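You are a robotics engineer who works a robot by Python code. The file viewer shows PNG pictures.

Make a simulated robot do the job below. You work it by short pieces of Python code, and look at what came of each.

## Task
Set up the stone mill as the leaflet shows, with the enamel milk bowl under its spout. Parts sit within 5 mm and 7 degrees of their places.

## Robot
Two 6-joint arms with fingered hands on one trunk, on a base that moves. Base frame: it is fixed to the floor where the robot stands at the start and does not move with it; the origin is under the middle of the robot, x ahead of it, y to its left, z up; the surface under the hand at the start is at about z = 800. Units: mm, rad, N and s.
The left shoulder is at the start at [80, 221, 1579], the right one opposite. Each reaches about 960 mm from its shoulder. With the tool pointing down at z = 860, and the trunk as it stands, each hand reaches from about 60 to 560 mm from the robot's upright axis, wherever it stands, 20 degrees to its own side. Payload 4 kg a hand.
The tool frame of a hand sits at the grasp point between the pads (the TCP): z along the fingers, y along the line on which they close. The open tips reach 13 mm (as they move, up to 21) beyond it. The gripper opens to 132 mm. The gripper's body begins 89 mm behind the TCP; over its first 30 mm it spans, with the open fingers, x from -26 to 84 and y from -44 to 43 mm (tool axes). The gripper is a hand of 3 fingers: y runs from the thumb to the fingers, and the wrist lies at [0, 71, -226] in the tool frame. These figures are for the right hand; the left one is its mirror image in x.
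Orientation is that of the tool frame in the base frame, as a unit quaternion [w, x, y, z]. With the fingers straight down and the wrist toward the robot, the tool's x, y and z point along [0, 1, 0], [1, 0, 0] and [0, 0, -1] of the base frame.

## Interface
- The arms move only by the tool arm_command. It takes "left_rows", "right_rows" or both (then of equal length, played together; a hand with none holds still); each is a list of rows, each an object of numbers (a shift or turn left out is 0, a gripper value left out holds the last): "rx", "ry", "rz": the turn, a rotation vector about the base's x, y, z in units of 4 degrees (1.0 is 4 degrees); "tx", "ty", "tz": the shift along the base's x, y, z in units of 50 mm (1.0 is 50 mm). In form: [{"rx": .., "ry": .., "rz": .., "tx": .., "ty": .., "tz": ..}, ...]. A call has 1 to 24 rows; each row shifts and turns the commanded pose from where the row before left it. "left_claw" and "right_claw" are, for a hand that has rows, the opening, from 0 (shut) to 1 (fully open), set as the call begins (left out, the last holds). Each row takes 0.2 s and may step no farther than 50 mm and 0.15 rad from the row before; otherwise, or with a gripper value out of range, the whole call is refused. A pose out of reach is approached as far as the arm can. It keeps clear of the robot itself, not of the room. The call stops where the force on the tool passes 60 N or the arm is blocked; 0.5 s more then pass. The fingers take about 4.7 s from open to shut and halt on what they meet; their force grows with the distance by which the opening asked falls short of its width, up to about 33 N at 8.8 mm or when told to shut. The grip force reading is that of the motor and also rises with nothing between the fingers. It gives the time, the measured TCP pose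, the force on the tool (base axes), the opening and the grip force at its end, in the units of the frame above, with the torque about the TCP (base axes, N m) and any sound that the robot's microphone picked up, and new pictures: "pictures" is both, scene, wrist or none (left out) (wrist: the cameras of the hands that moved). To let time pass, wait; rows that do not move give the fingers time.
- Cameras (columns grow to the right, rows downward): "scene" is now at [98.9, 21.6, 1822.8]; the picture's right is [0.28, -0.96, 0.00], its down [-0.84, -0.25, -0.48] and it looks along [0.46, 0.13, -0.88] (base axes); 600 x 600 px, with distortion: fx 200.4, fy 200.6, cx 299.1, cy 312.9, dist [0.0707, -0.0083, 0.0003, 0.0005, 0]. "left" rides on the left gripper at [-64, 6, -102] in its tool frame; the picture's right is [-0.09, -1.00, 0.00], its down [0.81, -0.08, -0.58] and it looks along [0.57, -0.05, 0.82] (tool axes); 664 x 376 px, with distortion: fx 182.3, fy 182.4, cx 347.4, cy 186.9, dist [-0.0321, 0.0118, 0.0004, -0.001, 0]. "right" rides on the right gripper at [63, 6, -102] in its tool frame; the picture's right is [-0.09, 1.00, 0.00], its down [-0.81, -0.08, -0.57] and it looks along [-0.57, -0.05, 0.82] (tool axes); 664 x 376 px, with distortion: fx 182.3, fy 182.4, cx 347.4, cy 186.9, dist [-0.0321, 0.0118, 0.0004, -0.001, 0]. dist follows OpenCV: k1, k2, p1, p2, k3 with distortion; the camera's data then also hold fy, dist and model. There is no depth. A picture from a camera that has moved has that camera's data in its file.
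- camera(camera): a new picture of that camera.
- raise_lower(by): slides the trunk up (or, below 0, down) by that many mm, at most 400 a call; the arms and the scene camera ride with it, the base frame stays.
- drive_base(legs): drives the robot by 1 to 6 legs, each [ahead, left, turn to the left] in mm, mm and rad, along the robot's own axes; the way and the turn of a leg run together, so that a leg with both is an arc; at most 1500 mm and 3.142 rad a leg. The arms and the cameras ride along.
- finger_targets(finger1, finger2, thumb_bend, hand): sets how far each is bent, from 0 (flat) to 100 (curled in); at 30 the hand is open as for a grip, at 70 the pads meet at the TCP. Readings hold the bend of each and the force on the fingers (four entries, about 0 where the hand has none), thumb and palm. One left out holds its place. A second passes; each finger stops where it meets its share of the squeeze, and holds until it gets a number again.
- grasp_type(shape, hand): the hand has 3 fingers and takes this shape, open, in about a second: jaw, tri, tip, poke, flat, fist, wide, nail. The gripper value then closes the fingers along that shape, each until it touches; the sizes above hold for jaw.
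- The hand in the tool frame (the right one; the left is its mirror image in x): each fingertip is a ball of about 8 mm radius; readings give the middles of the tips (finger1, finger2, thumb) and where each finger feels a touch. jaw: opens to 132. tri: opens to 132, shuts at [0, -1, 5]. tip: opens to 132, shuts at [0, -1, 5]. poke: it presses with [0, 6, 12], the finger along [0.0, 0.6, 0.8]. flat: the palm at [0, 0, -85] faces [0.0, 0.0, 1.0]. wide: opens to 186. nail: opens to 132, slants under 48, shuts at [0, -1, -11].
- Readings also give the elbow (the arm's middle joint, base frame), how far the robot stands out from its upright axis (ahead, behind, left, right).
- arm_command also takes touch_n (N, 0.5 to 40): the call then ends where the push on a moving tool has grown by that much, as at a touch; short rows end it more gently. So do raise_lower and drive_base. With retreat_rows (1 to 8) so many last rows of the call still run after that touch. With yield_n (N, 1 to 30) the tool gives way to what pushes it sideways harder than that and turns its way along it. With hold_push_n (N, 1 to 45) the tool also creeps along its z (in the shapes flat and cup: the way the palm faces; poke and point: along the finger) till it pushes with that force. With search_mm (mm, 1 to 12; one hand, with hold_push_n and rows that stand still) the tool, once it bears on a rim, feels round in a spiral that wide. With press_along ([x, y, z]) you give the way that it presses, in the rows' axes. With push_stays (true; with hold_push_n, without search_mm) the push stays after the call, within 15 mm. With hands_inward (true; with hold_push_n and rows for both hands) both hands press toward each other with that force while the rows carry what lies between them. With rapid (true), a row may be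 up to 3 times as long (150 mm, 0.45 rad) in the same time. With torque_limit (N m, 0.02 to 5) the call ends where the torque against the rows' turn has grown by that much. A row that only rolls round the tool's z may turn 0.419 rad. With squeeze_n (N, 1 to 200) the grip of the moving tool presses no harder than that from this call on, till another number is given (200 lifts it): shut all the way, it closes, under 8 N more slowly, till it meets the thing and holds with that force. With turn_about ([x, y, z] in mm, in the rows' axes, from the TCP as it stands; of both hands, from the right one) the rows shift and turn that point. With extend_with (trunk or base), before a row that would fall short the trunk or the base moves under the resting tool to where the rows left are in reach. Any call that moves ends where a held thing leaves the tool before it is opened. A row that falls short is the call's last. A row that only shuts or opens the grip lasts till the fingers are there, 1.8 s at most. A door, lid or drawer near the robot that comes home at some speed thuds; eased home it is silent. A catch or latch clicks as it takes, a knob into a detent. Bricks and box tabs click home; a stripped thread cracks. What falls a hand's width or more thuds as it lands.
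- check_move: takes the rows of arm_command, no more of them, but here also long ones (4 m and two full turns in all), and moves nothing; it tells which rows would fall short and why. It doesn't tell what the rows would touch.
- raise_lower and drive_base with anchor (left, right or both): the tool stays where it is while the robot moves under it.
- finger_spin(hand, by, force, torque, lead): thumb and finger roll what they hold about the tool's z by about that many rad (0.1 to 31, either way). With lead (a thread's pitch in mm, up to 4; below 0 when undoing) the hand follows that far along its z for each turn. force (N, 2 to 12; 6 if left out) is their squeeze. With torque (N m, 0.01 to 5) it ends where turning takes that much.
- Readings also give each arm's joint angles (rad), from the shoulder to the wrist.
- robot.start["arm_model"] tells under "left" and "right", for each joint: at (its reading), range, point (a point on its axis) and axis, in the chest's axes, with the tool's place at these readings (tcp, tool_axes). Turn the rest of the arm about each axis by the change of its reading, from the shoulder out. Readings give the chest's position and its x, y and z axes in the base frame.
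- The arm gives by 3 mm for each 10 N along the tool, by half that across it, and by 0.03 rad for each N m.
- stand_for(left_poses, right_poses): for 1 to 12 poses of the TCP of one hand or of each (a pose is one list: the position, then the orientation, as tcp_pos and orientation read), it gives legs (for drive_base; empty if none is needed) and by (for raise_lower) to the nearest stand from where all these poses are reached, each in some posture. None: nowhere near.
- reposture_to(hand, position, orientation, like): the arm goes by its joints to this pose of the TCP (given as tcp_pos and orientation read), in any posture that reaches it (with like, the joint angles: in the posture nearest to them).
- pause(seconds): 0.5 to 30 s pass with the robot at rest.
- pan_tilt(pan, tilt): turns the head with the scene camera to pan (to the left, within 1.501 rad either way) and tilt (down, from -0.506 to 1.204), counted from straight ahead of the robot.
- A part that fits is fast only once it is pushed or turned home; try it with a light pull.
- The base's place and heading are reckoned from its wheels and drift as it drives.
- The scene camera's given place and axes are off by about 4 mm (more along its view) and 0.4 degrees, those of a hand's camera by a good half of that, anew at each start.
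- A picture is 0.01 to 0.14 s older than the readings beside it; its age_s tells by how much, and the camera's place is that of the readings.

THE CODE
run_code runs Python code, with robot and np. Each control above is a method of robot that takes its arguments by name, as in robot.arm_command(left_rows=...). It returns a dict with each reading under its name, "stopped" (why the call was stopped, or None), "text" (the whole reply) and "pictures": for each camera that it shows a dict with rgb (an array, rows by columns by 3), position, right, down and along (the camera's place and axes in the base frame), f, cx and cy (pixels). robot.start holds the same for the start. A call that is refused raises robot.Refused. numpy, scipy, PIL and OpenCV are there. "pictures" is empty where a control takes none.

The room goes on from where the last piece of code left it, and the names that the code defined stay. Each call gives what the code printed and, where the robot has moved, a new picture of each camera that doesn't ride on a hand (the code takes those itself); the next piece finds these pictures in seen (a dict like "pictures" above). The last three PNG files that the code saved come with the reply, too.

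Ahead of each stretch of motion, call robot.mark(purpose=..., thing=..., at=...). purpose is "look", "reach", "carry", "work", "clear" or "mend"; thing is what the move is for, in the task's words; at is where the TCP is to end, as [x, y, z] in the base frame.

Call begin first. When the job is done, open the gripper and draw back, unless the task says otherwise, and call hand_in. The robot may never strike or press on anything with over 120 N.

Request:
begin()

```text
The code runs in /workdir/runs/start0.
time: 0.0
left_tcp_pos: [442.6, 594.4, 986.1]
left_orientation: [0.0, 0.707, 0.707, -0.001]
left_contact_force: [-0.1, 0.6, -0.2]
left_torque: [-0.02, -0.01, 0.01]
left_grip_width: 131.8
left_gripper_force: 0.0
left_shape: jaw
left_bend: [30.0, 30.0, 30.0]
left_finger forces: [0.0, 0.1, 0.1, 0.0, 0.0, 0.0]
left_fingertips: [[-12.3, 74.3, 5.5], [12.6, 73.4, 4.9], [0.0, -74.6, 4.0]]
left_joint angles: [0.712, 0.557, 0.0, 0.932, -0.48, -2.005, -0.801]
left_elbow: [255.9, 373.0, 1281.1]
right_tcp_pos: [567.3, 7.9, 985.2]
right_orientation: [0.001, 0.708, 0.706, -0.001]
right_contact_force: [-0.2, 0.6, -0.4]
right_torque: [-0.03, -0.02, -0.01]
right_grip_width: 132.1
right_gripper_force: 0.1
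right_shape: jaw
right_bend: [30.0, 30.0, 30.0]
right_finger forces: [0.0, 0.0, 0.0, 0.1, 0.1, 0.1]
right_fingertips: [[12.2, 74.0, 4.3], [-12.9, 73.7, 5.0], [-0.6, -74.3, 3.9]]
right_joint angles: [-0.389, 0.702, 0.0, 0.675, 0.274, -2.021, 0.426]
right_elbow: [331.5, -117.7, 1316.4]
trunk travel left (down, up): [-831.0, 9.0]
robot x, y, heading: [1.1, 1.0, -0.007]
stands out: [703.0, 290.0, 650.0, 312.0]
chest position: [5.0, 2.2, 1577.2]
chest axes: [[1.0, 0.0, -0.003], [0.0, 1.0, -0.0016], [0.003, 0.0016, 1.0]]
head pan, tilt: [0.284, 1.065]
at 0 s; pictures: scene
```

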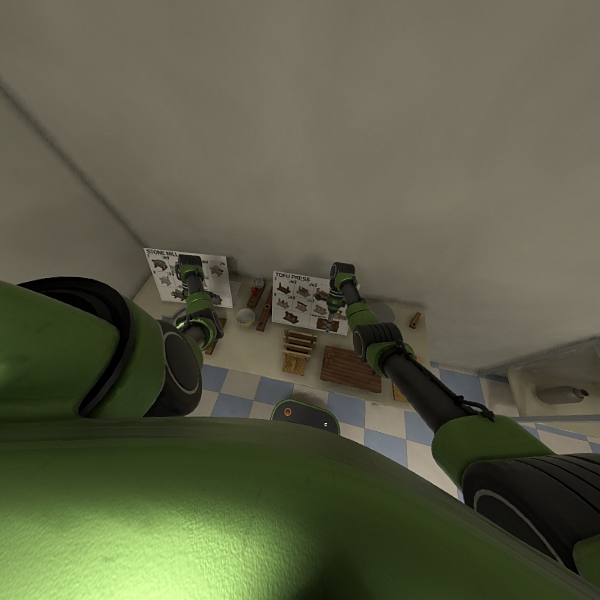

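```python
from PIL import Image
import cv2, json
print(robot.start.keys())
print(robot.start['arm_model'])
P={}
for c in ['scene','left','right']:
    r=robot.camera(camera=c)
    P[c]=r['pictures'][c]
    print({k:v for k,v in P[c].items() if k!='rgb'})
def save(p,name,box=None,s=1):
    im=Image.fromarray(p['rgb'])
    if box: im=im.crop(box)
    im=im.resize((int(im.width*s),int(im.height*s)),Image.LANCZOS)
    im.save(name)
save(P['scene'],'s.png',(120,220,450,420),4)
save(P['left'],'l.png',None,2)
save(P['right'],'r.png',None,2)
```

```text
dict_keys(['stopped', 'text', 'time', 'left_tcp_pos', 'left_orientation', 'left_contact_force', 'left_torque', 'left_grip_width', 'left_gripper_force', 'left_shape', 'left_bend', 'left_finger forces', 'left_fingertips', 'left_joint angles', 'left_elbow', 'right_tcp_pos', 'right_orientation', 'right_contact_force', 'right_torque', 'right_grip_width', 'right_gripper_force', 'right_shape', 'right_bend', 'right_finger forces', 'right_fingertips', 'right_joint angles', 'right_elbow', 'trunk travel left (down, up)', 'robot x, y, heading', 'stands out', 'chest position', 'chest axes', 'head pan, tilt', 'pictures', 'arm_model'])
{'left': {'at': [0.71262, 0.55624, 0.0, 0.93253, -0.48066, -2.00469, -0.80076], 'range': [[-1.8675, 1.8675], [-1.15192, 2.16421], [0.0, 0.0], [0.03491, 2.56563], [-2.86234, 2.86234], [-2.00713, 2.00713], [-3.00197, 3.00197]], 'point': [[74.9, 218.1, 104.3], [75.2, 218.2, 0.7], [120.5, 257.2, -94.6], [250.3, 369.2, -296.9], [330.7, 438.6, -343.4], [506.1, 590.1, -361.7], [461.4, 590.3, -415.5]], 'axis': [[-0.003, -0.0016, 1.0], [0.6538, -0.7567, 0.0007], [0.0, 0.0, 0.0], [0.6538, -0.7567, 0.0007], [-0.7544, -0.6517, 0.0787], [0.5524, -0.695, -0.4602], [0.6389, -0.0016, 0.7693]], 'slides': [False, False, False, False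, False, False, False], 'tcp': [436.5, 590.6, -587.6], 'tool_axes': [[-0.0002, 1.0, 0.0022], [1.0, 0.0002, 0.0051], [0.0051, 0.0022, -1.0]]}, 'right': {'at': [-0.38868, 0.70197, 0.0, 0.67509, 0.27367, -2.02022, 0.42534], 'range': [[-1.8675, 1.8675], [-1.15192, 2.16421], [0.0, 0.0], [0.03491, 2.56563], [-2.86234, 2.86234], [-2.00713, 2.00713], [-3.00197, 3.00197]], 'point': [[74.9, -223.6, 103.6], [75.2, -223.4, 0.0], [142.7, -195.8, -85.7], [326.9, -120.3, -260.9], [419.7, -82.2, -318.9], [631.0, 4.3, -362.9], [586.3, 4.4, -416.8]], 'axis': [[0.003, 0.0016, -1.0], [0.3789, -0.9254, -0.0004], [0.0, 0.0, 0.0], [0.3789, -0.9254, -0.0004], [0.9087, 0.3722, -0.1893], [0.3175, -0.9103, -0.2657], [-0.6391, 0.0016, -0.7692]], 'slides': [False, False, False, False, False, False, False], 'tcp': [561.4, 4.8, -588.9], 'tool_axes': [[-0.0001, 1.0, 0.0022], [1.0, 0.0001, 0.0049], [0.0049, 0.0022, -1.0]]}}
{'position': array([  98.9,   21.6, 1822.8]), 'right': array([ 2.807e-01, -9.598e-01,  7.000e-04]), 'down': array([-0.8407, -0.2462, -0.4823]), 'along': array([ 0.4631,  0.1348, -0.876 ]), 'f': 200.4, 'cx': 299.1, 'cy': 312.9, 'fy': 200.6, 'dist': array([ 0.0707, -0.0083,  0.0003,  0.0005,  0.    ]), 'model': 'radial', 'age_s': 0.043}
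{'position': array([ 448.3,  529.4, 1089.5]), 'right': array([-0.9957, -0.0928,  0.0012]), 'down': array([-0.0753,  0.8153,  0.574 ]), 'along': array([-0.0542,  0.5715, -0.8188]), 'f': 182.3, 'cx': 347.4, 'cy': 186.9, 'fy': 182.4, 'dist': array([-0.0321,  0.0118,  0.0004, -0.001 ,  0.    ]), 'model': 'radial', 'age_s': 0.031}
{'position': array([ 573.1,   71.6, 1087.9]), 'right': array([ 9.958e-01, -9.160e-02, -3.000e-04]), 'down': array([-0.0748, -0.8144,  0.5755]), 'along': array([-0.0529, -0.573 , -0.8178]), 'f': 182.3, 'cx': 347.4, 'cy': 186.9, 'fy': 182.4, 'dist': array([-0.0321,  0.0118,  0.0004, -0.001 ,  0.    ]), 'model': 'radial', 'age_s': 0.033}
at 0 s; pictures: s.png, l.png, r.png
```

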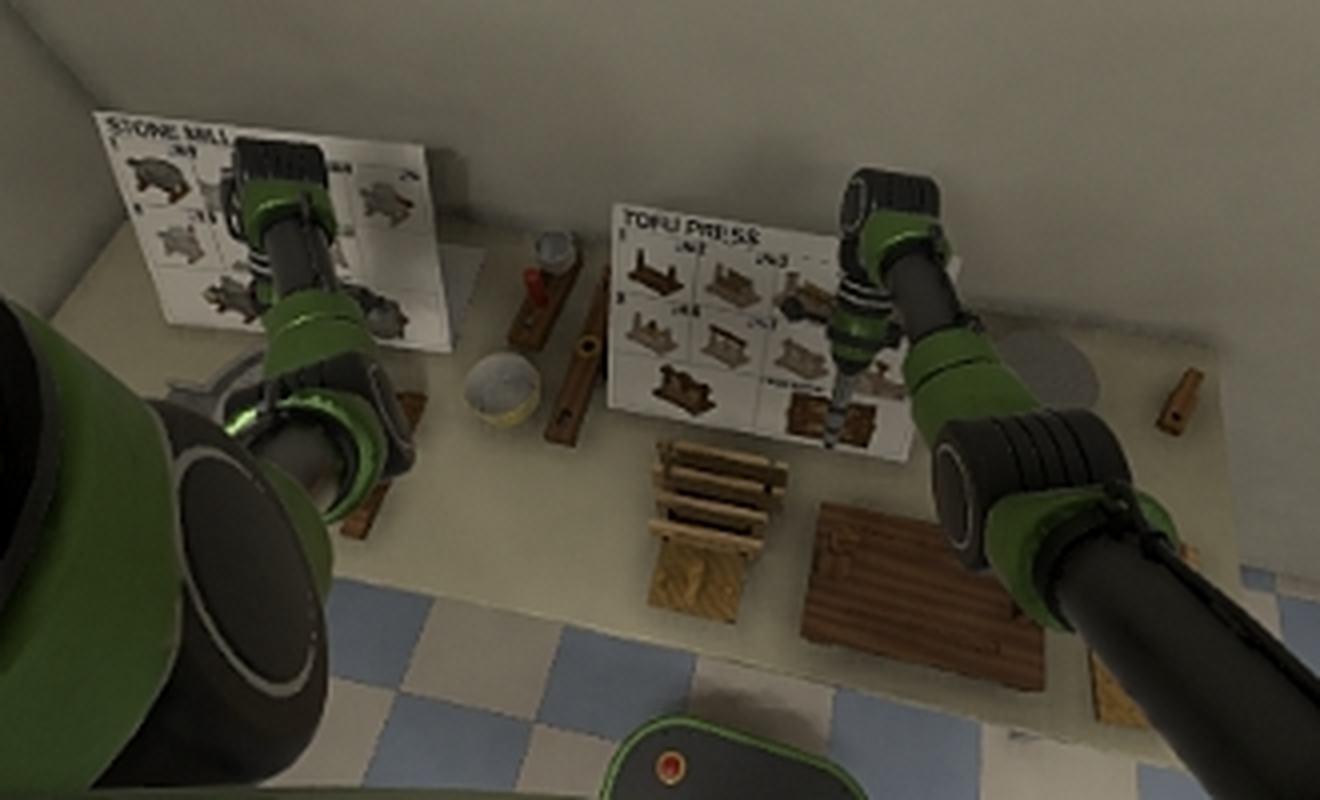

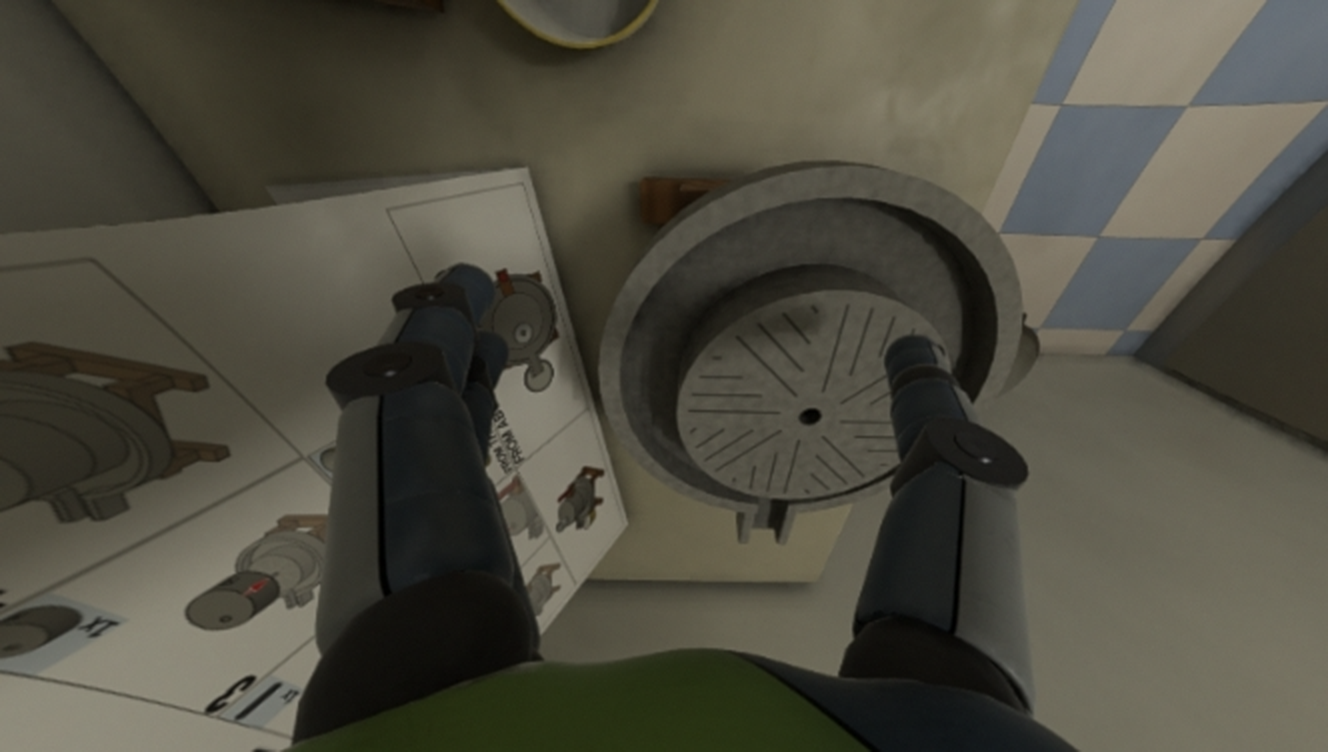

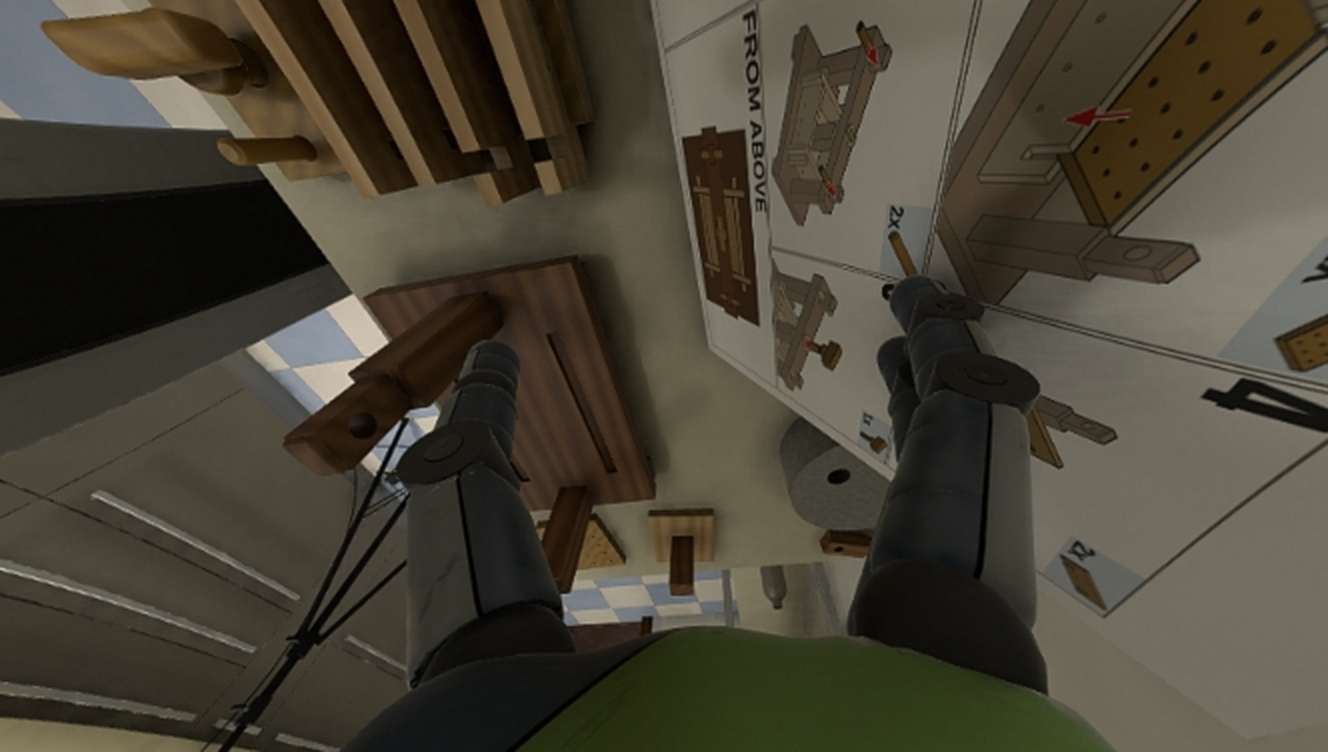

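```python
from scipy.spatial.transform import Rotation as Rot
from PIL import ImageDraw
def camK(p): return np.array([[p['f'],0,p['cx']],[0,p.get('fy',p['f']),p['cy']],[0,0,1.]])
def camR(p): return np.array([p['right'],p['down'],p['along']],float)
def proj(p,X):
    X=np.atleast_2d(np.array(X,float)); c=(X-p['position'])@camR(p).T
    z=np.where(c[:,2]>1e-3,c[:,2],np.nan)
    x=c[:,0]/z;y=c[:,1]/z;k1,k2,p1,p2,k3=p['dist'];r2=x*x+y*y
    rad=1+k1*r2+k2*r2*r2+k3*r2**3
    xd=x*rad+2*p1*x*y+p2*(r2+2*x*x); yd=y*rad+p1*(r2+2*y*y)+2*p2*x*y
    out=np.stack([p['f']*xd+p['cx'],p['fy']*yd+p['cy']],1)
    out[~(r2<5.5)]=np.nan
    return out
def ray(p,u,v):
    xd=(u-p['cx'])/p['f'];yd=(v-p['cy'])/p['fy'];x,y=xd,yd;k1,k2,p1,p2,k3=p['dist']
    for i in range(60):
        r2=x*x+y*y;rad=1+k1*r2+k2*r2*r2+k3*r2**3
        x=(xd-2*p1*x*y-p2*(r2+2*x*x))/rad;y=(yd-p1*(r2+2*y*y)-2*p2*x*y)/rad
    d=np.array([x,y,1])@camR(p);return d/np.linalg.norm(d)
def onz(p,u,v,z):
    d=ray(p,u,v);return p['position']+d*(z-p['position'][2])/d[2]
def tri(obs):
    A=np.zeros((3,3));b=np.zeros(3)
    for p,u,v in obs:
        d=ray(p,u,v);M=np.eye(3)-np.outer(d,d);A+=M;b+=M@p['position']
    X=np.linalg.solve(A,b)
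    return X,[np.round(proj(p,X)[0]-[u,v],1) for p,u,v in obs]
def plane_view(p,O,ex,ey,w,h,res=1.0):
    U,V=np.meshgrid(np.arange(int(w/res))*res,np.arange(int(h/res))*res)
    X=np.array(O,float)+U[...,None]*np.array(ex,float)+V[...,None]*np.array(ey,float)
    uv=np.nan_to_num(proj(p,X.reshape(-1,3)),nan=-10).reshape(U.shape+(2,)).astype(np.float32)
    return cv2.remap(p['rgb'],uv[...,0],uv[...,1],cv2.INTER_CUBIC)
def ortho(p,z,x0,x1,y0,y1,res=1.0,grid=50,name=None,gain=1.0):
    a=plane_view(p,[x1,y1,z],[0,-1,0],[-1,0,0],y1-y0,x1-x0,res)
    a=np.clip(a.astype(float)*gain,0,255).astype(np.uint8)
    im=Image.fromarray(a);d=ImageDraw.Draw(im,'RGBA')
    if grid:
        for x in range(int(np.ceil(x0/grid)*grid),int(x1)+1,grid):
            v=(x1-x)/res;d.line([(0,v),(im.width,v)],fill=(0,255,255,60));d.text((2,v),str(x),fill=(255,255,0,255))
        for y in range(int(np.ceil(y0/grid)*grid),int(y1)+1,grid):
            u=(y1-y)/res;d.line([(u,0),(u,im.height)],fill=(0,255,255,60));d.text((u+2,2),str(y),fill=(255,255,0,255))
    if name: im.save(name)
    return im
def avg(cam,n=8):
    ps=[robot.camera(camera=cam)['pictures'][cam] for i in range(n)]
    p=dict(ps[-1]);p['rgb']=np.mean([q['rgb'].astype(float) for q in ps],0).round().astype(np.uint8);return p
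S0=avg('scene');L0=avg('left');R0=avg('right')
ortho(S0,800,150,900,-700,1150,1.25,100,'o.png',1.4)
def sv(p,name,box=None,s=1,gamma=0.75):
    a=(255*(p['rgb']/255.)**gamma).astype(np.uint8)
    im=Image.fromarray(a)
    if box: im=im.crop(box)
    im=im.resize((int(im.width*s),int(im.height*s)),Image.BICUBIC)
    im.save(name)
sv(S0,'s1.png',(130,235,290,365),8)
sv(S0,'s2.png',(270,270,440,410),8)
```

```text
at 0 s; pictures: o.png, s1.png, s2.png
```

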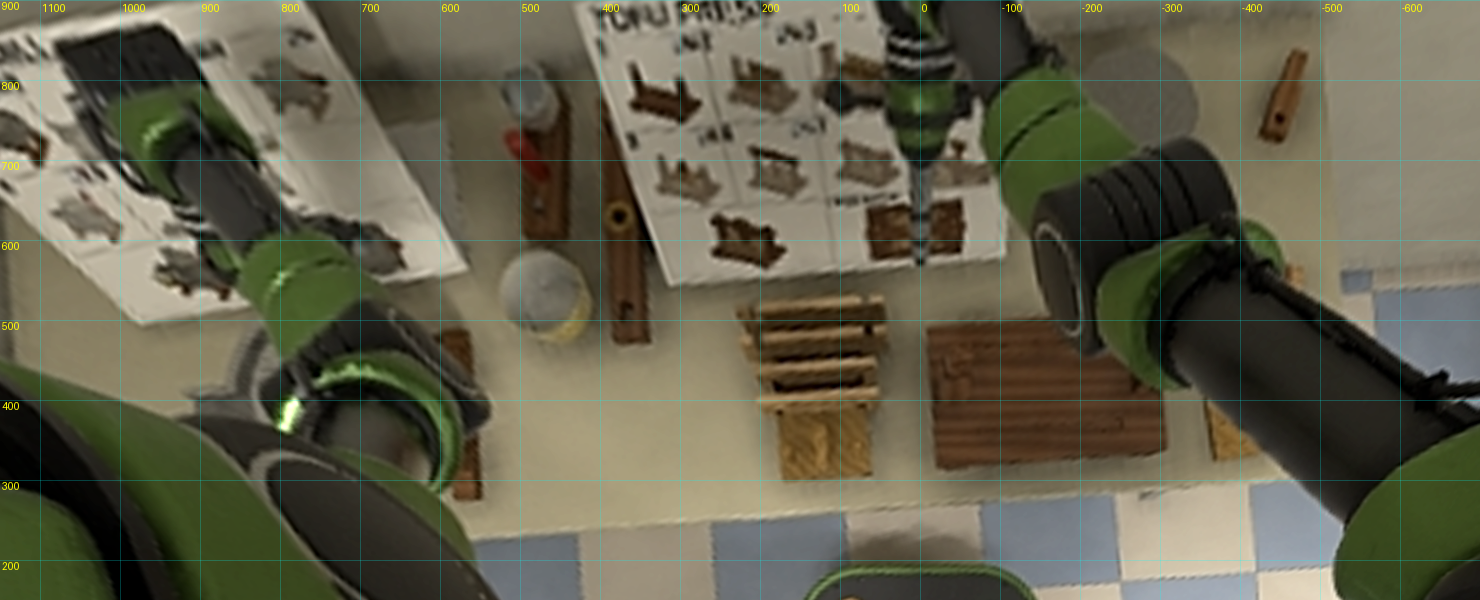

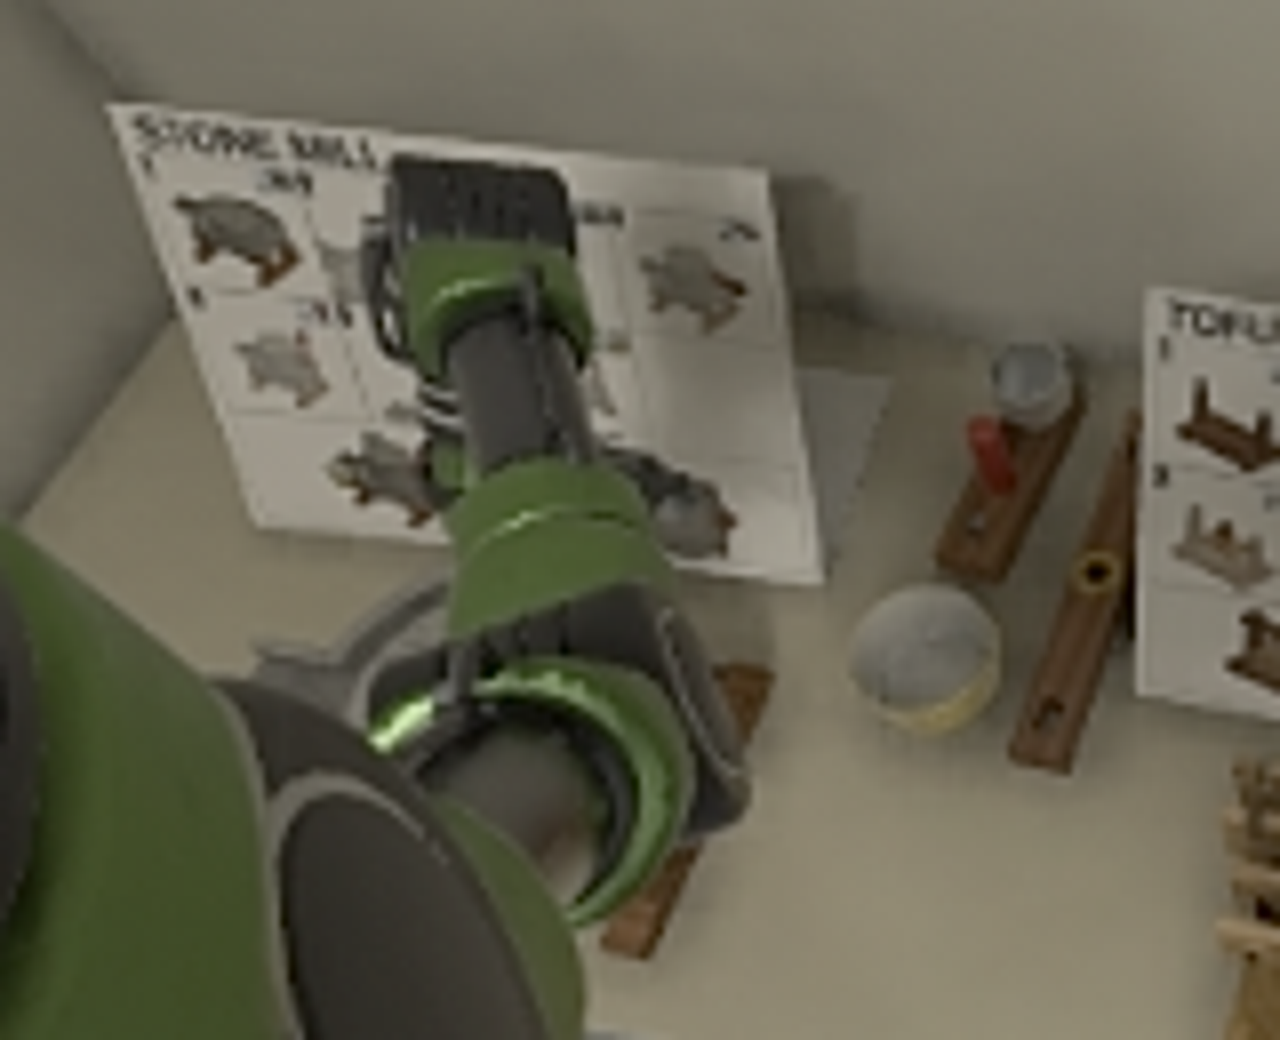

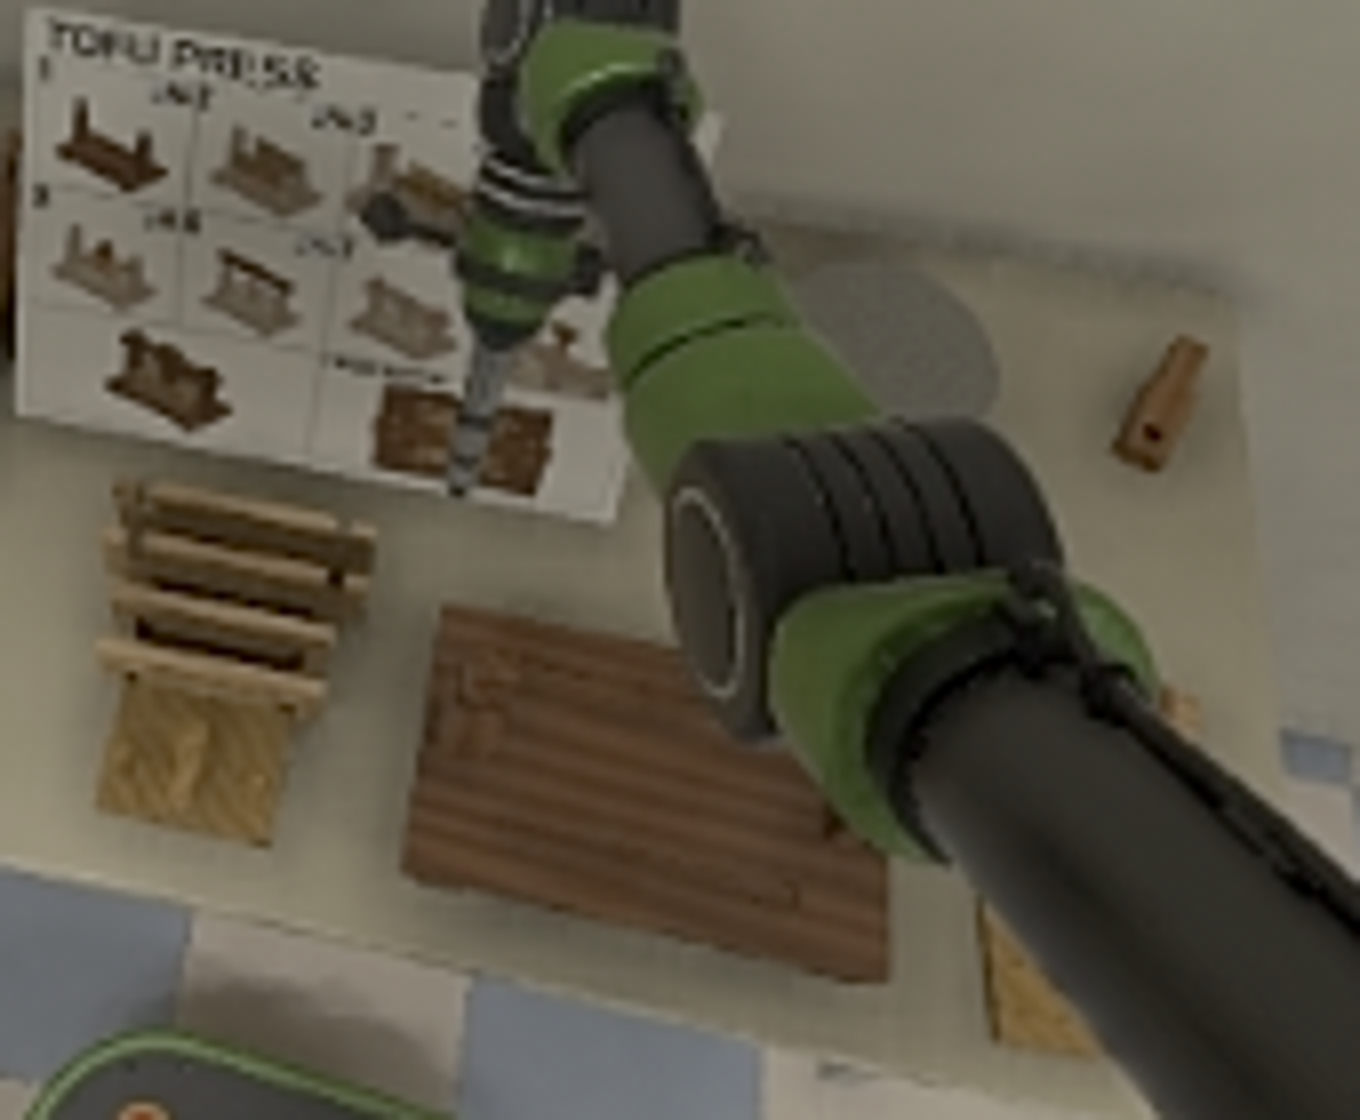

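```python
def c(box,s,u,v): return (box[0]+(u+.5)/s-.5, box[1]+(v+.5)/s-.5)
b=(130,235)
BR,e=tri([(S0,*c(b,8,824,583)),(L0,*c((0,0),2,527,168))]);print(BR,e)
BL,e=tri([(S0,*c(b,8,257,527)),(L0,*c((0,0),2,628,523))]);print(BL,e)
ex=(BR-BL);ex[2]=0;W=np.linalg.norm(ex);ex/=W
for (u,v),B in [((767,170),BR),((107,103),BL)]:
    d=ray(S0,*c(b,8,u,v));t=((B-S0['position'])@ex)/(d@ex);X=S0['position']+t*d;print(X,X-B,np.linalg.norm(X-B))
    if B is BR: up=X-B
Hh=np.linalg.norm(up);up/=Hh
a=plane_view(L0,BL+up*Hh,ex,-up,W,Hh,0.33)
Image.fromarray((255*(a/255.)**.7).astype(np.uint8)).save('lf.png')
sv(L0,'l.png',(280,60,540,300),5)
```

```text
[566.32130709 567.15493854 794.25332909] [array([-0.1,  0.2]), array([-0.9, -0.1])]
[493.08551876 967.94770653 809.66026103] [array([-0.1, -0.6]), array([ 1.1, -0.8])]
[ 719.60520423  595.16409425 1052.93389868] [153.28389713  28.00915571 258.68056958] 301.98692522042063
[ 639.33892205  994.67219895 1063.85687252] [146.2534033   26.72449241 254.19661148] 294.4828921346133
at 0 s; pictures: lf.png, l.png
```

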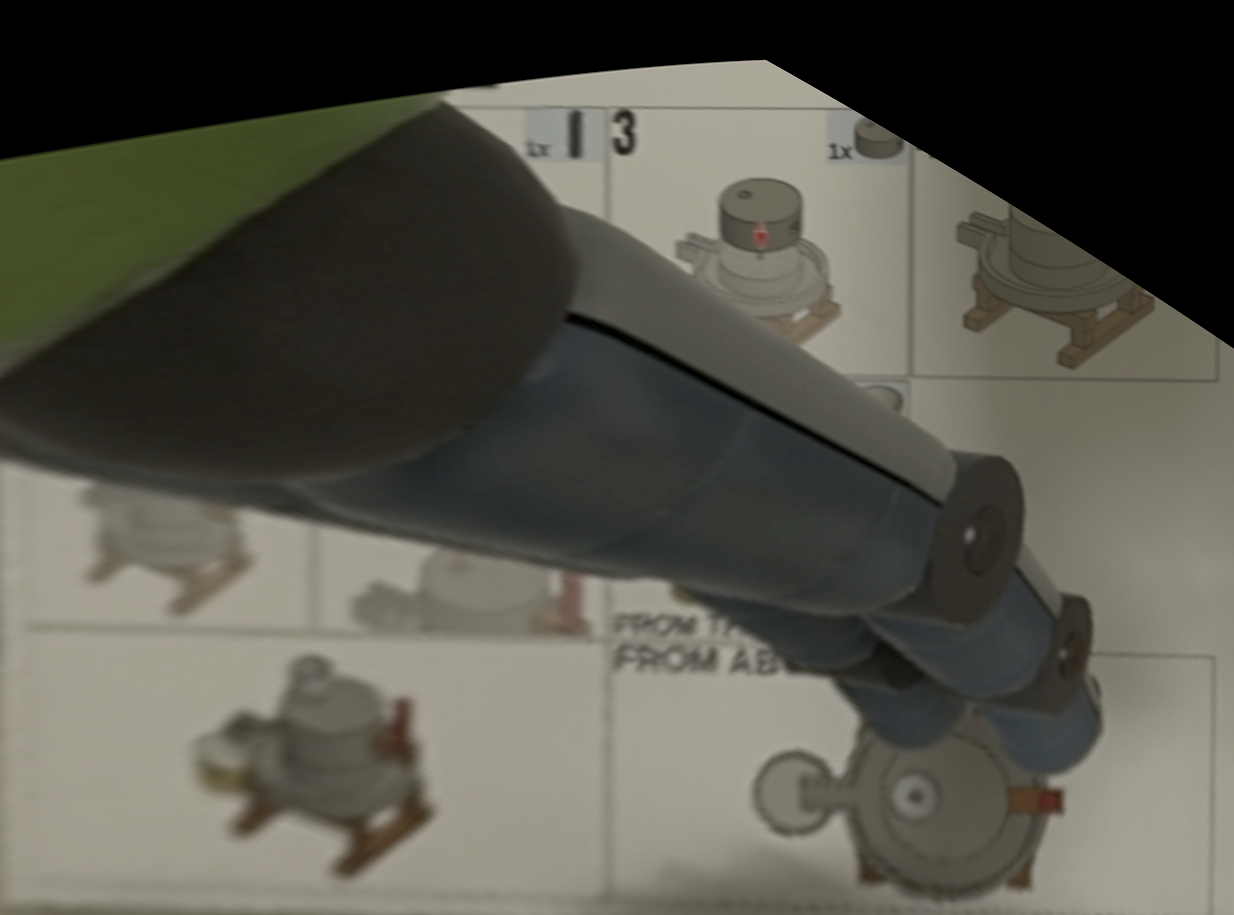

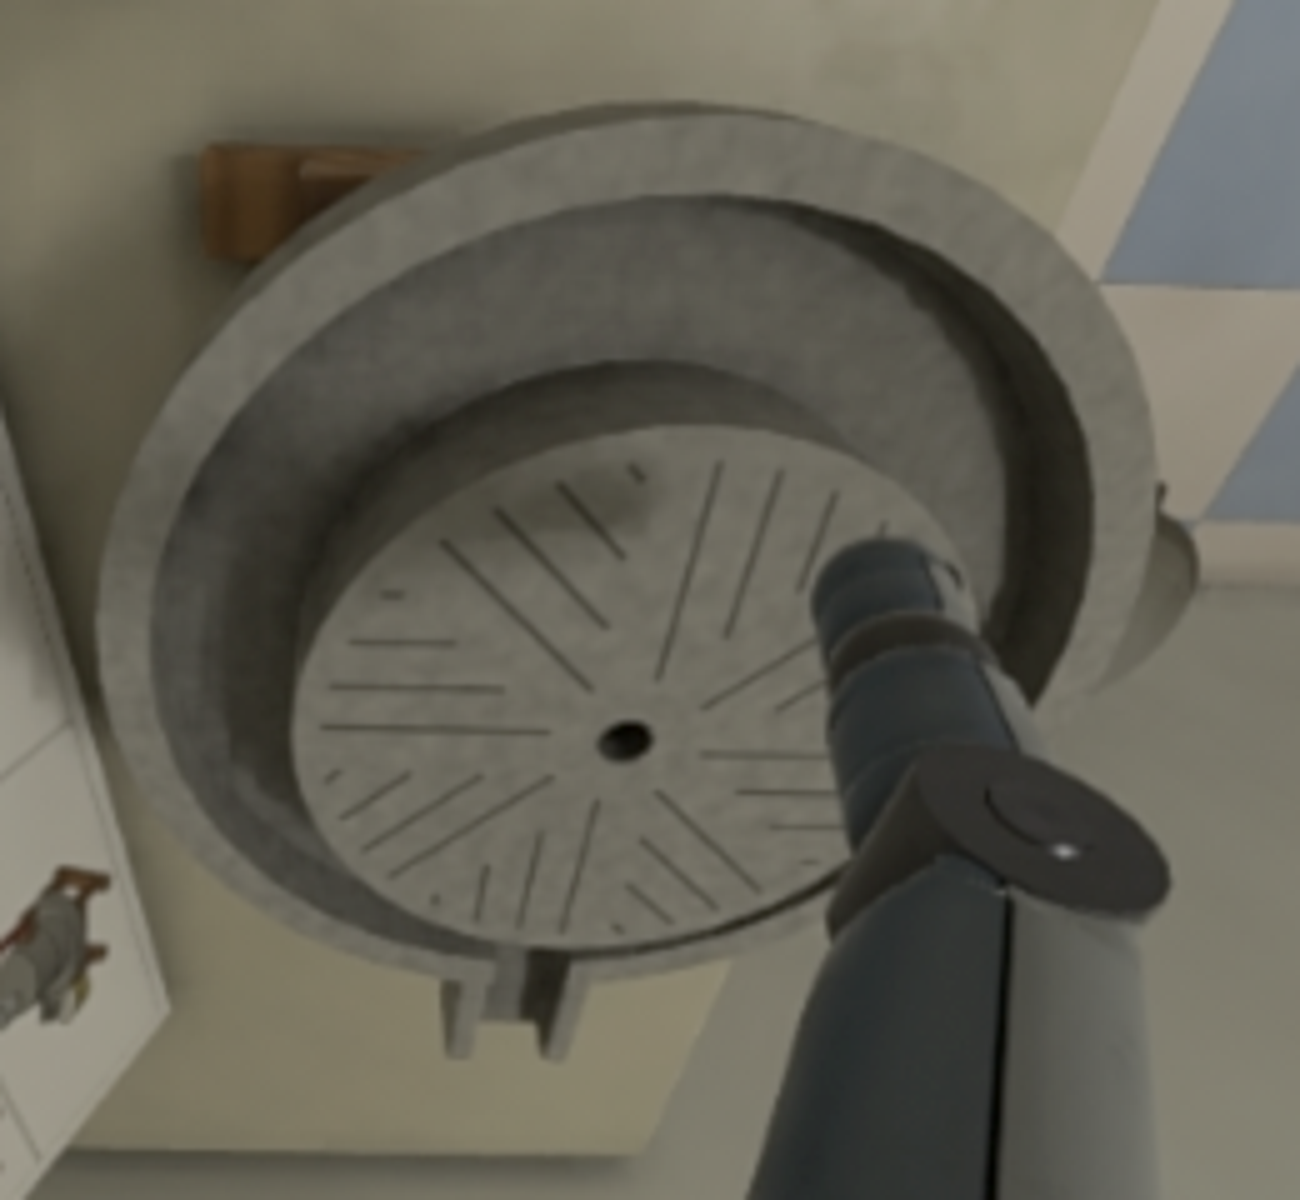

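```python
from scipy.optimize import least_squares
AM=robot.start['arm_model']
def q2R(q): return Rot.from_quat([q[1],q[2],q[3],q[0]]).as_matrix()
def R2q(R):
    q=Rot.from_matrix(R).as_quat();return [q[3],q[0],q[1],q[2]]
def rod(a,t):
    a=np.array(a,float);a/=np.linalg.norm(a);K=np.array([[0,-a[2],a[1]],[a[2],0,-a[0]],[-a[1],a[0],0]])
    return np.eye(3)+np.sin(t)*K+(1-np.cos(t))*K@K
JI=[0,1,3,4,5,6]
def fk(h,q):
    m=AM[h];R=np.eye(3);t=np.zeros(3);pts=[]
    for k,i in enumerate(JI):
        p=np.array(m['point'][i]);pts.append(R@p+t)
        Ri=rod(m['axis'][i],q[k]-m['at'][i]);t=t+R@(p-Ri@p);R=R@Ri
    return R@np.array(m['tcp'])+t,R@np.array(m['tool_axes']).T,pts
def ik(h,p,R,q0,chest):
    cp,cR=chest;pl=cR.T@(np.array(p,float)-cp);Rl=cR.T@R
    rg=np.array(AM[h]['range'])[JI]
    def f(q):
        a,b,_=fk(h,q);return np.r_[a-pl,300*Rot.from_matrix(b@Rl.T).as_rotvec()]
    s=least_squares(f,np.clip(q0,rg[:,0]+1e-3,rg[:,1]-1e-3),bounds=(rg[:,0],rg[:,1]),max_nfev=60)
    return s.x,np.linalg.norm(s.fun),np.min(np.minimum(s.x-rg[:,0],rg[:,1]-s.x))
def chest_of(r): return np.array(r['chest position'],float),np.array(r['chest axes'],float).T
def chest_at(x,y,hd,z): return np.array([x,y,z],float)+rod([0,0,1],hd)@[4,0,0],rod([0,0,1],hd)
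RD=np.array([[0,1,0],[1,0,0],[0,0,-1.]]).T
D=np.radians
def Rz(a): return rod([0,0,1],D(a))
def Ry(a): return rod([0,1,0],D(a))
def Rx(a): return rod([1,0,0],D(a))
st=robot.start
def qof(r,h): return np.array(r[h+'_joint angles'])[JI]
np.set_printoptions(precision=3,suppress=True,linewidth=160)
def trace(h,way,q,chest,n=6,pr=True):
    p0,R0_,_=fk(h,q);p0=chest[0]+chest[1]@p0;R0_=chest[1]@R0_
    for p,R in way:
        rv=Rot.from_matrix(R@R0_.T).as_rotvec();we=0;wm=9;dq=0
        for s in np.linspace(0,1,n+1)[1:]:
            qn,e,m=ik(h,p0+(np.array(p)-p0)*s,Rot.from_rotvec(rv*s).as_matrix()@R0_,q,chest);we=max(we,e);wm=min(wm,m);dq=max(dq,np.abs(qn-q).max());q=qn
        if pr: print(h,np.round(p),'q',q,'err %.1f worst %.1f marg %.2f/%.2f dq %.2f'%(e,we,m,wm,dq),'elb',np.round(chest[0]+chest[1]@fk(h,q)[2][2]))
        p0=np.array(p,float);R0_=R
    return q
for (bx,by,bz) in [(0,0,1577),(0,0,1450),(0,300,1500),(0,300,1400),(0,450,1450)]:
  print('stand',bx,by,bz)
  ch=chest_at(bx,by,0,bz)
  for yaw in [-90,90]:
    print(' yaw',yaw)
    trace('left',[([500,520,1000],Rz(yaw)@RD),([640,475,950],Rz(yaw)@RD),([640,475,850],Rz(yaw)@RD),([370,680,1000],Rz(yaw)@RD),([370,680,940],Rz(yaw)@RD)],qof(st,'left'),ch)
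```

```text
stand 0 0 1577
 yaw -90
left [ 500  520 1000] q [ 0.502  0.265  1.411 -0.617 -1.344 -2.035] err 0.0 worst 0.0 marg 0.66/0.08 dq 0.22 elb [ 198.  284. 1226.]
left [640 475 950] q [ 0.32   0.743  0.475 -0.753 -1.102 -1.578] err 0.0 worst 0.0 marg 0.44/0.44 dq 0.29 elb [ 347.  307. 1328.]
left [640 475 850] q [ 0.328  0.747  0.212 -0.897 -0.852 -1.318] err 47.8 worst 47.8 marg 0.18/0.18 dq 0.26 elb [ 347.  310. 1329.]
left [ 370  680 1000] q [ 0.917  0.97   0.035 -0.697 -0.735 -2.03 ] err 101.2 worst 101.2 marg 0.00/0.00 dq 0.18 elb [ 281.  481. 1398.]
left [370 680 940] q [ 0.92   0.879  0.035 -0.821 -0.61  -1.88 ] err 71.0 worst 96.5 marg 0.00/0.00 dq 0.03 elb [ 269.  468. 1369.]
 yaw 90
left [ 500  520 1000] q [ 0.725  0.522  1.019  0.554 -1.989  0.959] err 0.0 worst 22.4 marg 0.02/0.00 dq 0.31 elb [ 245.  365. 1272.]
left [640 475 950] q [ 0.526  0.904  0.212  0.589 -1.463  0.873] err 34.7 worst 34.7 marg 0.18/0.09 dq 0.33 elb [ 355.  378. 1377.]
left [640 475 850] q [ 0.52   0.786  0.212  0.603 -1.286  0.786] err 83.2 worst 83.2 marg 0.18/0.18 dq 0.03 elb [ 333.  364. 1341.]
left [ 370  680 1000] q [ 1.072  0.722  0.671  0.344 -2.007  0.547] err 0.6 worst 57.1 marg 0.00/0.00 dq 0.36 elb [ 212.  461. 1322.]
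left [370 680 940] q [ 1.072  0.868  0.212  0.313 -1.691  0.438] err 10.0 worst 10.0 marg 0.18/0.04 dq 0.21 elb [ 229.  491. 1365.]
stand 0 0 1450
 yaw -90
left [ 500  520 1000] q [ 0.502  0.324  1.702 -0.6   -1.633 -2.235] err 0.0 worst 0.0 marg 0.37/0.02 dq 0.26 elb [ 217.  294. 1108.]
left [640 475 950] q [ 0.32   0.61   1.096 -0.659 -1.476 -1.906] err 0.0 worst 0.0 marg 0.53/0.39 dq 0.13 elb [ 313.  296. 1166.]
left [640 475 850] q [ 0.32   0.669  0.697 -0.709 -1.212 -1.686] err 0.0 worst 0.0 marg 0.66/0.57 dq 0.09 elb [ 329.  301. 1181.]
left [ 370  680 1000] q [ 0.932  0.343  1.675 -0.398 -1.439 -2.57 ] err 0.0 worst 0.0 marg 0.43/0.43 dq 0.34 elb [ 177.  349. 1111.]
left [370 680 940] q [ 0.932  0.301  1.555 -0.411 -1.291 -2.505] err 0.0 worst 0.0 marg 0.50/0.44 dq 0.03 elb [ 168.  337. 1104.]
 yaw 90
left [ 500  520 1000] q [ 0.726  1.175  0.035  0.518 -1.879  0.837] err 88.8 worst 88.8 marg 0.00/0.00 dq 0.30 elb [ 349.  458. 1342.]
left [640 475 950] q [ 0.529  1.152  0.035  0.588 -1.607  0.936] err 10.3 worst 77.0 marg 0.00/0.00 dq 0.05 elb [ 389.  399. 1334.]
left [640 475 850] q [ 0.527  0.937  0.212  0.588 -1.512  0.897] err 23.3 worst 23.3 marg 0.18/0.00 dq 0.15 elb [ 360.  382. 1260.]
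left [ 370  680 1000] q [ 1.072  1.197  0.035  0.332 -1.968  0.513] err 55.9 worst 55.9 marg 0.00/0.00 dq 0.11 elb [ 253.  537. 1350.]
left [370 680 940] q [ 1.073  1.115  0.035  0.321 -1.854  0.477] err 37.7 worst 53.1 marg 0.00/0.00 dq 0.02 elb [ 249.  529. 1321.]
stand 0 300 1500
 yaw -90
left [ 500  520 1000] q [-0.164  0.149  1.793 -0.752 -1.959 -1.699] err 0.0 worst 14.6 marg 0.05/0.00 dq 0.26 elb [ 172.  504. 1136.]
left [640 475 950] q [-0.202  0.55   1.053 -0.689 -1.727 -1.438] err 0.0 worst 0.0 marg 0.28/0.07 dq 0.16 elb [ 304.  473. 1202.]
left [640 475 850] q [-0.202  0.686  0.511 -0.69  -1.412 -1.18 ] err 0.0 worst 0.0 marg 0.48/0.32 dq 0.15 elb [ 341.  465. 1235.]
left [ 370  680 1000] q [ 0.303 -0.169  2.144 -0.667 -1.7   -2.058] err 0.0 worst 0.0 marg 0.31/0.28 dq 0.55 elb [  56.  511. 1125.]
left [370 680 940] q [ 0.303 -0.203  1.997 -0.66  -1.556 -1.946] err 0.0 worst 0.0 marg 0.45/0.33 dq 0.03 elb [  44.  507. 1126.]
 yaw 90
left [ 500  520 1000] q [ 0.17   0.15   1.792  0.756 -1.962  1.695] err 0.0 worst 101.1 marg 0.05/0.00 dq 1.31 elb [ 172.  535. 1136.]
left [640 475 950] q [ 0.048  0.512  1.116  0.701 -1.648  1.573] err 0.0 worst 0.0 marg 0.36/0.09 dq 0.14 elb [ 297.  529. 1193.]
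left [640 475 850] q [ 0.048  0.612  0.645  0.717 -1.365  1.332] err 0.0 worst 0.0 marg 0.61/0.40 dq 0.11 elb [ 326.  530. 1216.]
left [ 370  680 1000] q [ 0.594 -0.123  1.996  0.651 -2.007  1.285] err 72.8 worst 72.8 marg 0.00/0.00 dq 0.43 elb [  74.  514. 1124.]
left [370 680 940] q [ 0.629 -0.084  1.828  0.62  -2.007  1.172] err 40.1 worst 67.4 marg 0.00/0.00 dq 0.03 elb [  86.  523. 1124.]
stand 0 300 1400
 yaw -90
left [ 500  520 1000] q [-0.141  0.19   1.981 -0.814 -2.007 -1.894] err 40.1 worst 42.0 marg 0.00/0.00 dq 0.29 elb [ 187.  504. 1040.]
left [640 475 950] q [-0.201  0.571  1.311 -0.738 -1.938 -1.626] err 0.0 worst 33.1 marg 0.07/0.00 dq 0.13 elb [ 310.  472. 1106.]
left [640 475 850] q [-0.202  0.55   1.053 -0.689 -1.727 -1.438] err 0.0 worst 0.0 marg 0.28/0.10 dq 0.05 elb [ 304.  473. 1102.]
left [ 370  680 1000] q [ 0.303 -0.037  2.338 -0.721 -1.951 -2.273] err 0.0 worst 0.0 marg 0.06/0.05 dq 0.32 elb [ 103.  526. 1025.]
left [370 680 940] q [ 0.303 -0.128  2.23  -0.681 -1.798 -2.138] err 0.0 worst 0.0 marg 0.21/0.08 dq 0.03 elb [  71.  516. 1024.]
 yaw 90
left [ 500  520 1000] q [ 0.177  1.18   0.035  0.704 -1.799  1.366] err 202.6 worst 202.6 marg 0.00/0.00 dq 0.49 elb [ 435.  582. 1294.]
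left [640 475 950] q [ 0.054  1.186  0.035  0.712 -1.512  1.374] err 90.1 worst 184.3 marg 0.00/0.00 dq 0.05 elb [ 441.  538. 1296.]
left [640 475 850] q [ 0.055  1.042  0.035  0.737 -1.337  1.247] err 56.4 worst 85.3 marg 0.00/0.00 dq 0.03 elb [ 422.  537. 1245.]
left [ 370  680 1000] q [ 0.652  1.096  0.035  0.567 -2.007  0.974] err 243.5 worst 243.5 marg 0.00/0.00 dq 0.13 elb [ 359.  731. 1264.]
left [370 680 940] q [ 0.683  1.013  0.035  0.549 -1.975  0.869] err 219.6 worst 239.4 marg 0.00/0.00 dq 0.02 elb [ 342.  732. 1235.]
stand 0 450 1450
 yaw -90
left [ 500  520 1000] q [-0.444  0.235  1.732 -0.742 -2.007 -1.508] err 61.8 worst 66.0 marg 0.00/0.00 dq 0.33 elb [ 192.  615. 1095.]
left [640 475 950] q [-0.441  0.72   0.905 -0.657 -1.893 -1.259] err 0.0 worst 50.8 marg 0.11/0.00 dq 0.19 elb [ 329.  551. 1194.]
left [640 475 850] q [-0.441  0.923  0.212 -0.62  -1.491 -0.965] err 2.9 worst 2.9 marg 0.18/0.16 dq 0.23 elb [ 371.  531. 1255.]
left [ 370  680 1000] q [-0.231  0.97   0.035 -0.707 -1.812 -1.239] err 275.8 worst 275.8 marg 0.00/0.00 dq 0.18 elb [ 402.  593. 1271.]
left [370 680 940] q [-0.246  0.871  0.035 -0.707 -1.693 -1.138] err 248.0 worst 271.4 marg 0.00/0.00 dq 0.02 elb [ 382.  593. 1239.]
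 yaw 90
left [ 500  520 1000] q [-0.164  1.115  0.035  0.733 -1.507  1.568] err 187.9 worst 187.9 marg 0.00/0.00 dq 0.53 elb [ 428.  611. 1321.]
left [640 475 950] q [-0.209  1.123  0.035  0.751 -1.249  1.506] err 66.3 worst 167.9 marg 0.00/0.00 dq 0.04 elb [ 426.  595. 1323.]
left [640 475 850] q [-0.212  0.982  0.035  0.814 -1.074  1.36 ] err 27.2 worst 60.6 marg 0.00/0.00 dq 0.03 elb [ 405.  598. 1275.]
left [ 370  680 1000] q [ 0.302  0.971  0.035  0.692 -1.847  1.183] err 271.8 worst 271.8 marg 0.00/0.00 dq 0.13 elb [ 396.  767. 1272.]
left [370 680 940] q [ 0.315  0.874  0.035  0.688 -1.728  1.085] err 244.1 worst 267.5 marg 0.00/0.00 dq 0.02 elb [ 376.  765. 1240.]
at 0 s; pictures: none, as the robot has not moved
```

```python
def ik(h,p,R,q0,chest):
    cp,cR=chest;pl=cR.T@(np.array(p,float)-cp);Rl=cR.T@R
    rg=np.array(AM[h]['range'])[JI].copy();rg[2,0]=0.3
    def f(q):
        a,b,_=fk(h,q);return np.r_[a-pl,300*Rot.from_matrix(b@Rl.T).as_rotvec()]
    s=least_squares(f,np.clip(q0,rg[:,0]+1e-3,rg[:,1]-1e-3),bounds=(rg[:,0],rg[:,1]),max_nfev=60)
    return s.x,np.linalg.norm(s.fun),np.min(np.minimum(s.x-rg[:,0],rg[:,1]-s.x))
CAM={}
for h,p in [('left',L0),('right',R0)]:
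    R=q2R(st[h+'_orientation']);CAM[h]=(R.T@(p['position']-np.array(st[h+'_tcp_pos'])),camR(p)@R)
print(CAM)
def vcam(h,pos,R):
    p={k:L0[k] for k in ['f','fy','cx','cy','dist']};p['position']=np.array(pos,float)+R@CAM[h][0]
    A=CAM[h][1]@R.T;p['right'],p['down'],p['along']=A;return p
mask=np.array([(290,752),(320,620),(335,400),(325,375),(390,300),(450,265),(495,280),(508,360),(490,470),(540,655),(720,648),(840,680),(855,620),(895,470),(885,350),(915,333),(950,350),(975,420),(1030,470),(1035,710),(1100,752)])/2
def simview(pos,R):
    p=vcam('left',pos,R);im=Image.new('RGB',(664,376),'white');d=ImageDraw.Draw(im)
    d.polygon([tuple(m) for m in mask],fill=(150,200,150))
    for s in np.linspace(0,1,5):
        uv=proj(p,[BL+ex*W*s+up*Hh*t for t in np.linspace(0,.9,12)]);d.line([tuple(x) for x in uv if np.isfinite(x).all()],fill='black')
    for t in [0,.3,.6,.9]:
        uv=proj(p,[BL+ex*W*s+up*Hh*t for s in np.linspace(0,1,12)]);d.line([tuple(x) for x in uv if np.isfinite(x).all()],fill='black')
    for X in [(640,475,840),(370,680,925)]:
        u,v=proj(p,X)[0]
        if np.isfinite(u): d.ellipse([u-3,v-3,u+3,v+3],fill='red')
    d.rectangle([0,0,663,375],outline='blue')
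    return im
nrm=np.cross(ex,up);nrm*=-np.sign(nrm[0]);print(nrm)
M=Image.new('RGB',(1328,1128))
for i,(pos,yaw,tilt) in enumerate([([480,740,1080],10,70),([480,740,1100],10,80),([470,720,1060],10,55),([490,730,1120],15,80),([470,700,1080],20,80),([490,740,1090],10,95)]):
    R=Rz(yaw)@Ry(-tilt)@Rz(-90)@RD
    M.paste(simview(pos,R),(664*(i%2),376*(i//2)))
    print('dist to leaflet',(np.array(pos)-BL)@nrm)
    trace('left',[(pos,R)],qof(st,'left'),chest_of(st),n=10)
M.save('sim.png')
for pos,tilt in [([480,-330,1200],40),([520,-250,1200],40),([480,-400,1200],35),([500,-100,1200],40)]:
    trace('right',[(pos,Ry(-tilt)@Rz(90)@RD)],qof(st,'right'),chest_of(st),n=10)
```

```text
{'left': (array([ -65.146,    5.554, -103.316]), array([[-0.093, -0.996,  0.   ],
       [ 0.814, -0.076, -0.575],
       [ 0.573, -0.053,  0.818]])), 'right': (array([  63.425,    5.62 , -102.88 ]), array([[-0.089,  0.996,  0.001],
       [-0.816, -0.072, -0.573],
       [-0.571, -0.051,  0.819]]))}
[-0.843 -0.154  0.516]
dist to leaflet 185.61673293572744
left [ 480  740 1080] q [ 1.113  0.229  1.266  0.813 -0.28  -2.649] err 0.0 worst 0.0 marg 0.35/0.09 dq 0.78 elb [ 134.  330. 1221.]
dist to leaflet 195.93651114419464
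left [ 480  740 1100] q [ 1.125  0.212  1.266  1.287 -0.243 -3.002] err 9.1 worst 9.1 marg 0.00/0.00 dq 1.01 elb [ 130.  325. 1219.]
dist to leaflet 186.80286469012145
left [ 470  720 1060] q [ 1.065  0.2    1.4    0.178 -0.492 -2.192] err 0.0 worst 0.0 marg 0.80/0.08 dq 0.36 elb [ 134.  318. 1217.]
dist to leaflet 199.3695971127921
left [ 490  730 1120] q [ 1.063  0.166  1.356  0.838 -0.127 -2.531] err 0.0 worst 0.0 marg 0.47/0.08 dq 1.08 elb [ 129.  307. 1214.]
dist to leaflet 200.20212138058298
left [ 470  700 1080] q [ 1.024  0.063  1.365 -1.873 -0.032  0.193] err 0.0 worst 0.0 marg 0.84/0.08 dq 1.13 elb [ 112.  273. 1206.]
dist to leaflet 182.35019055909413
left [ 490  740 1090] q [ 1.116  0.321  0.866 -0.513  0.509 -1.041] err 0.0 worst 0.0 marg 0.57/0.10 dq 0.36 elb [ 148.  359. 1234.]
right [ 480 -330 1200] q [ 0.148 -0.211  2.41  -0.604 -1.444 -1.621] err 0.0 worst 89.0 marg 0.16/0.00 dq 0.75 elb [  39. -215. 1203.]
right [ 520 -250 1200] q [-0.141 -0.101  2.307 -0.784 -1.599 -1.446] err 0.0 worst 84.1 marg 0.26/0.00 dq 0.50 elb [  80. -221. 1200.]
right [ 480 -400 1200] q [ 0.38  -0.099  2.346 -0.452 -1.459 -1.861] err 0.0 worst 91.6 marg 0.22/0.00 dq 0.82 elb [  81. -221. 1200.]
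right [ 500 -100 1200] q [-0.61  -0.004  2.204 -1.021 -1.893 -1.206] err 0.0 worst 90.1 marg 0.11/0.00 dq 0.80 elb [ 110. -200. 1202.]
at 0 s; pictures: sim.png
```

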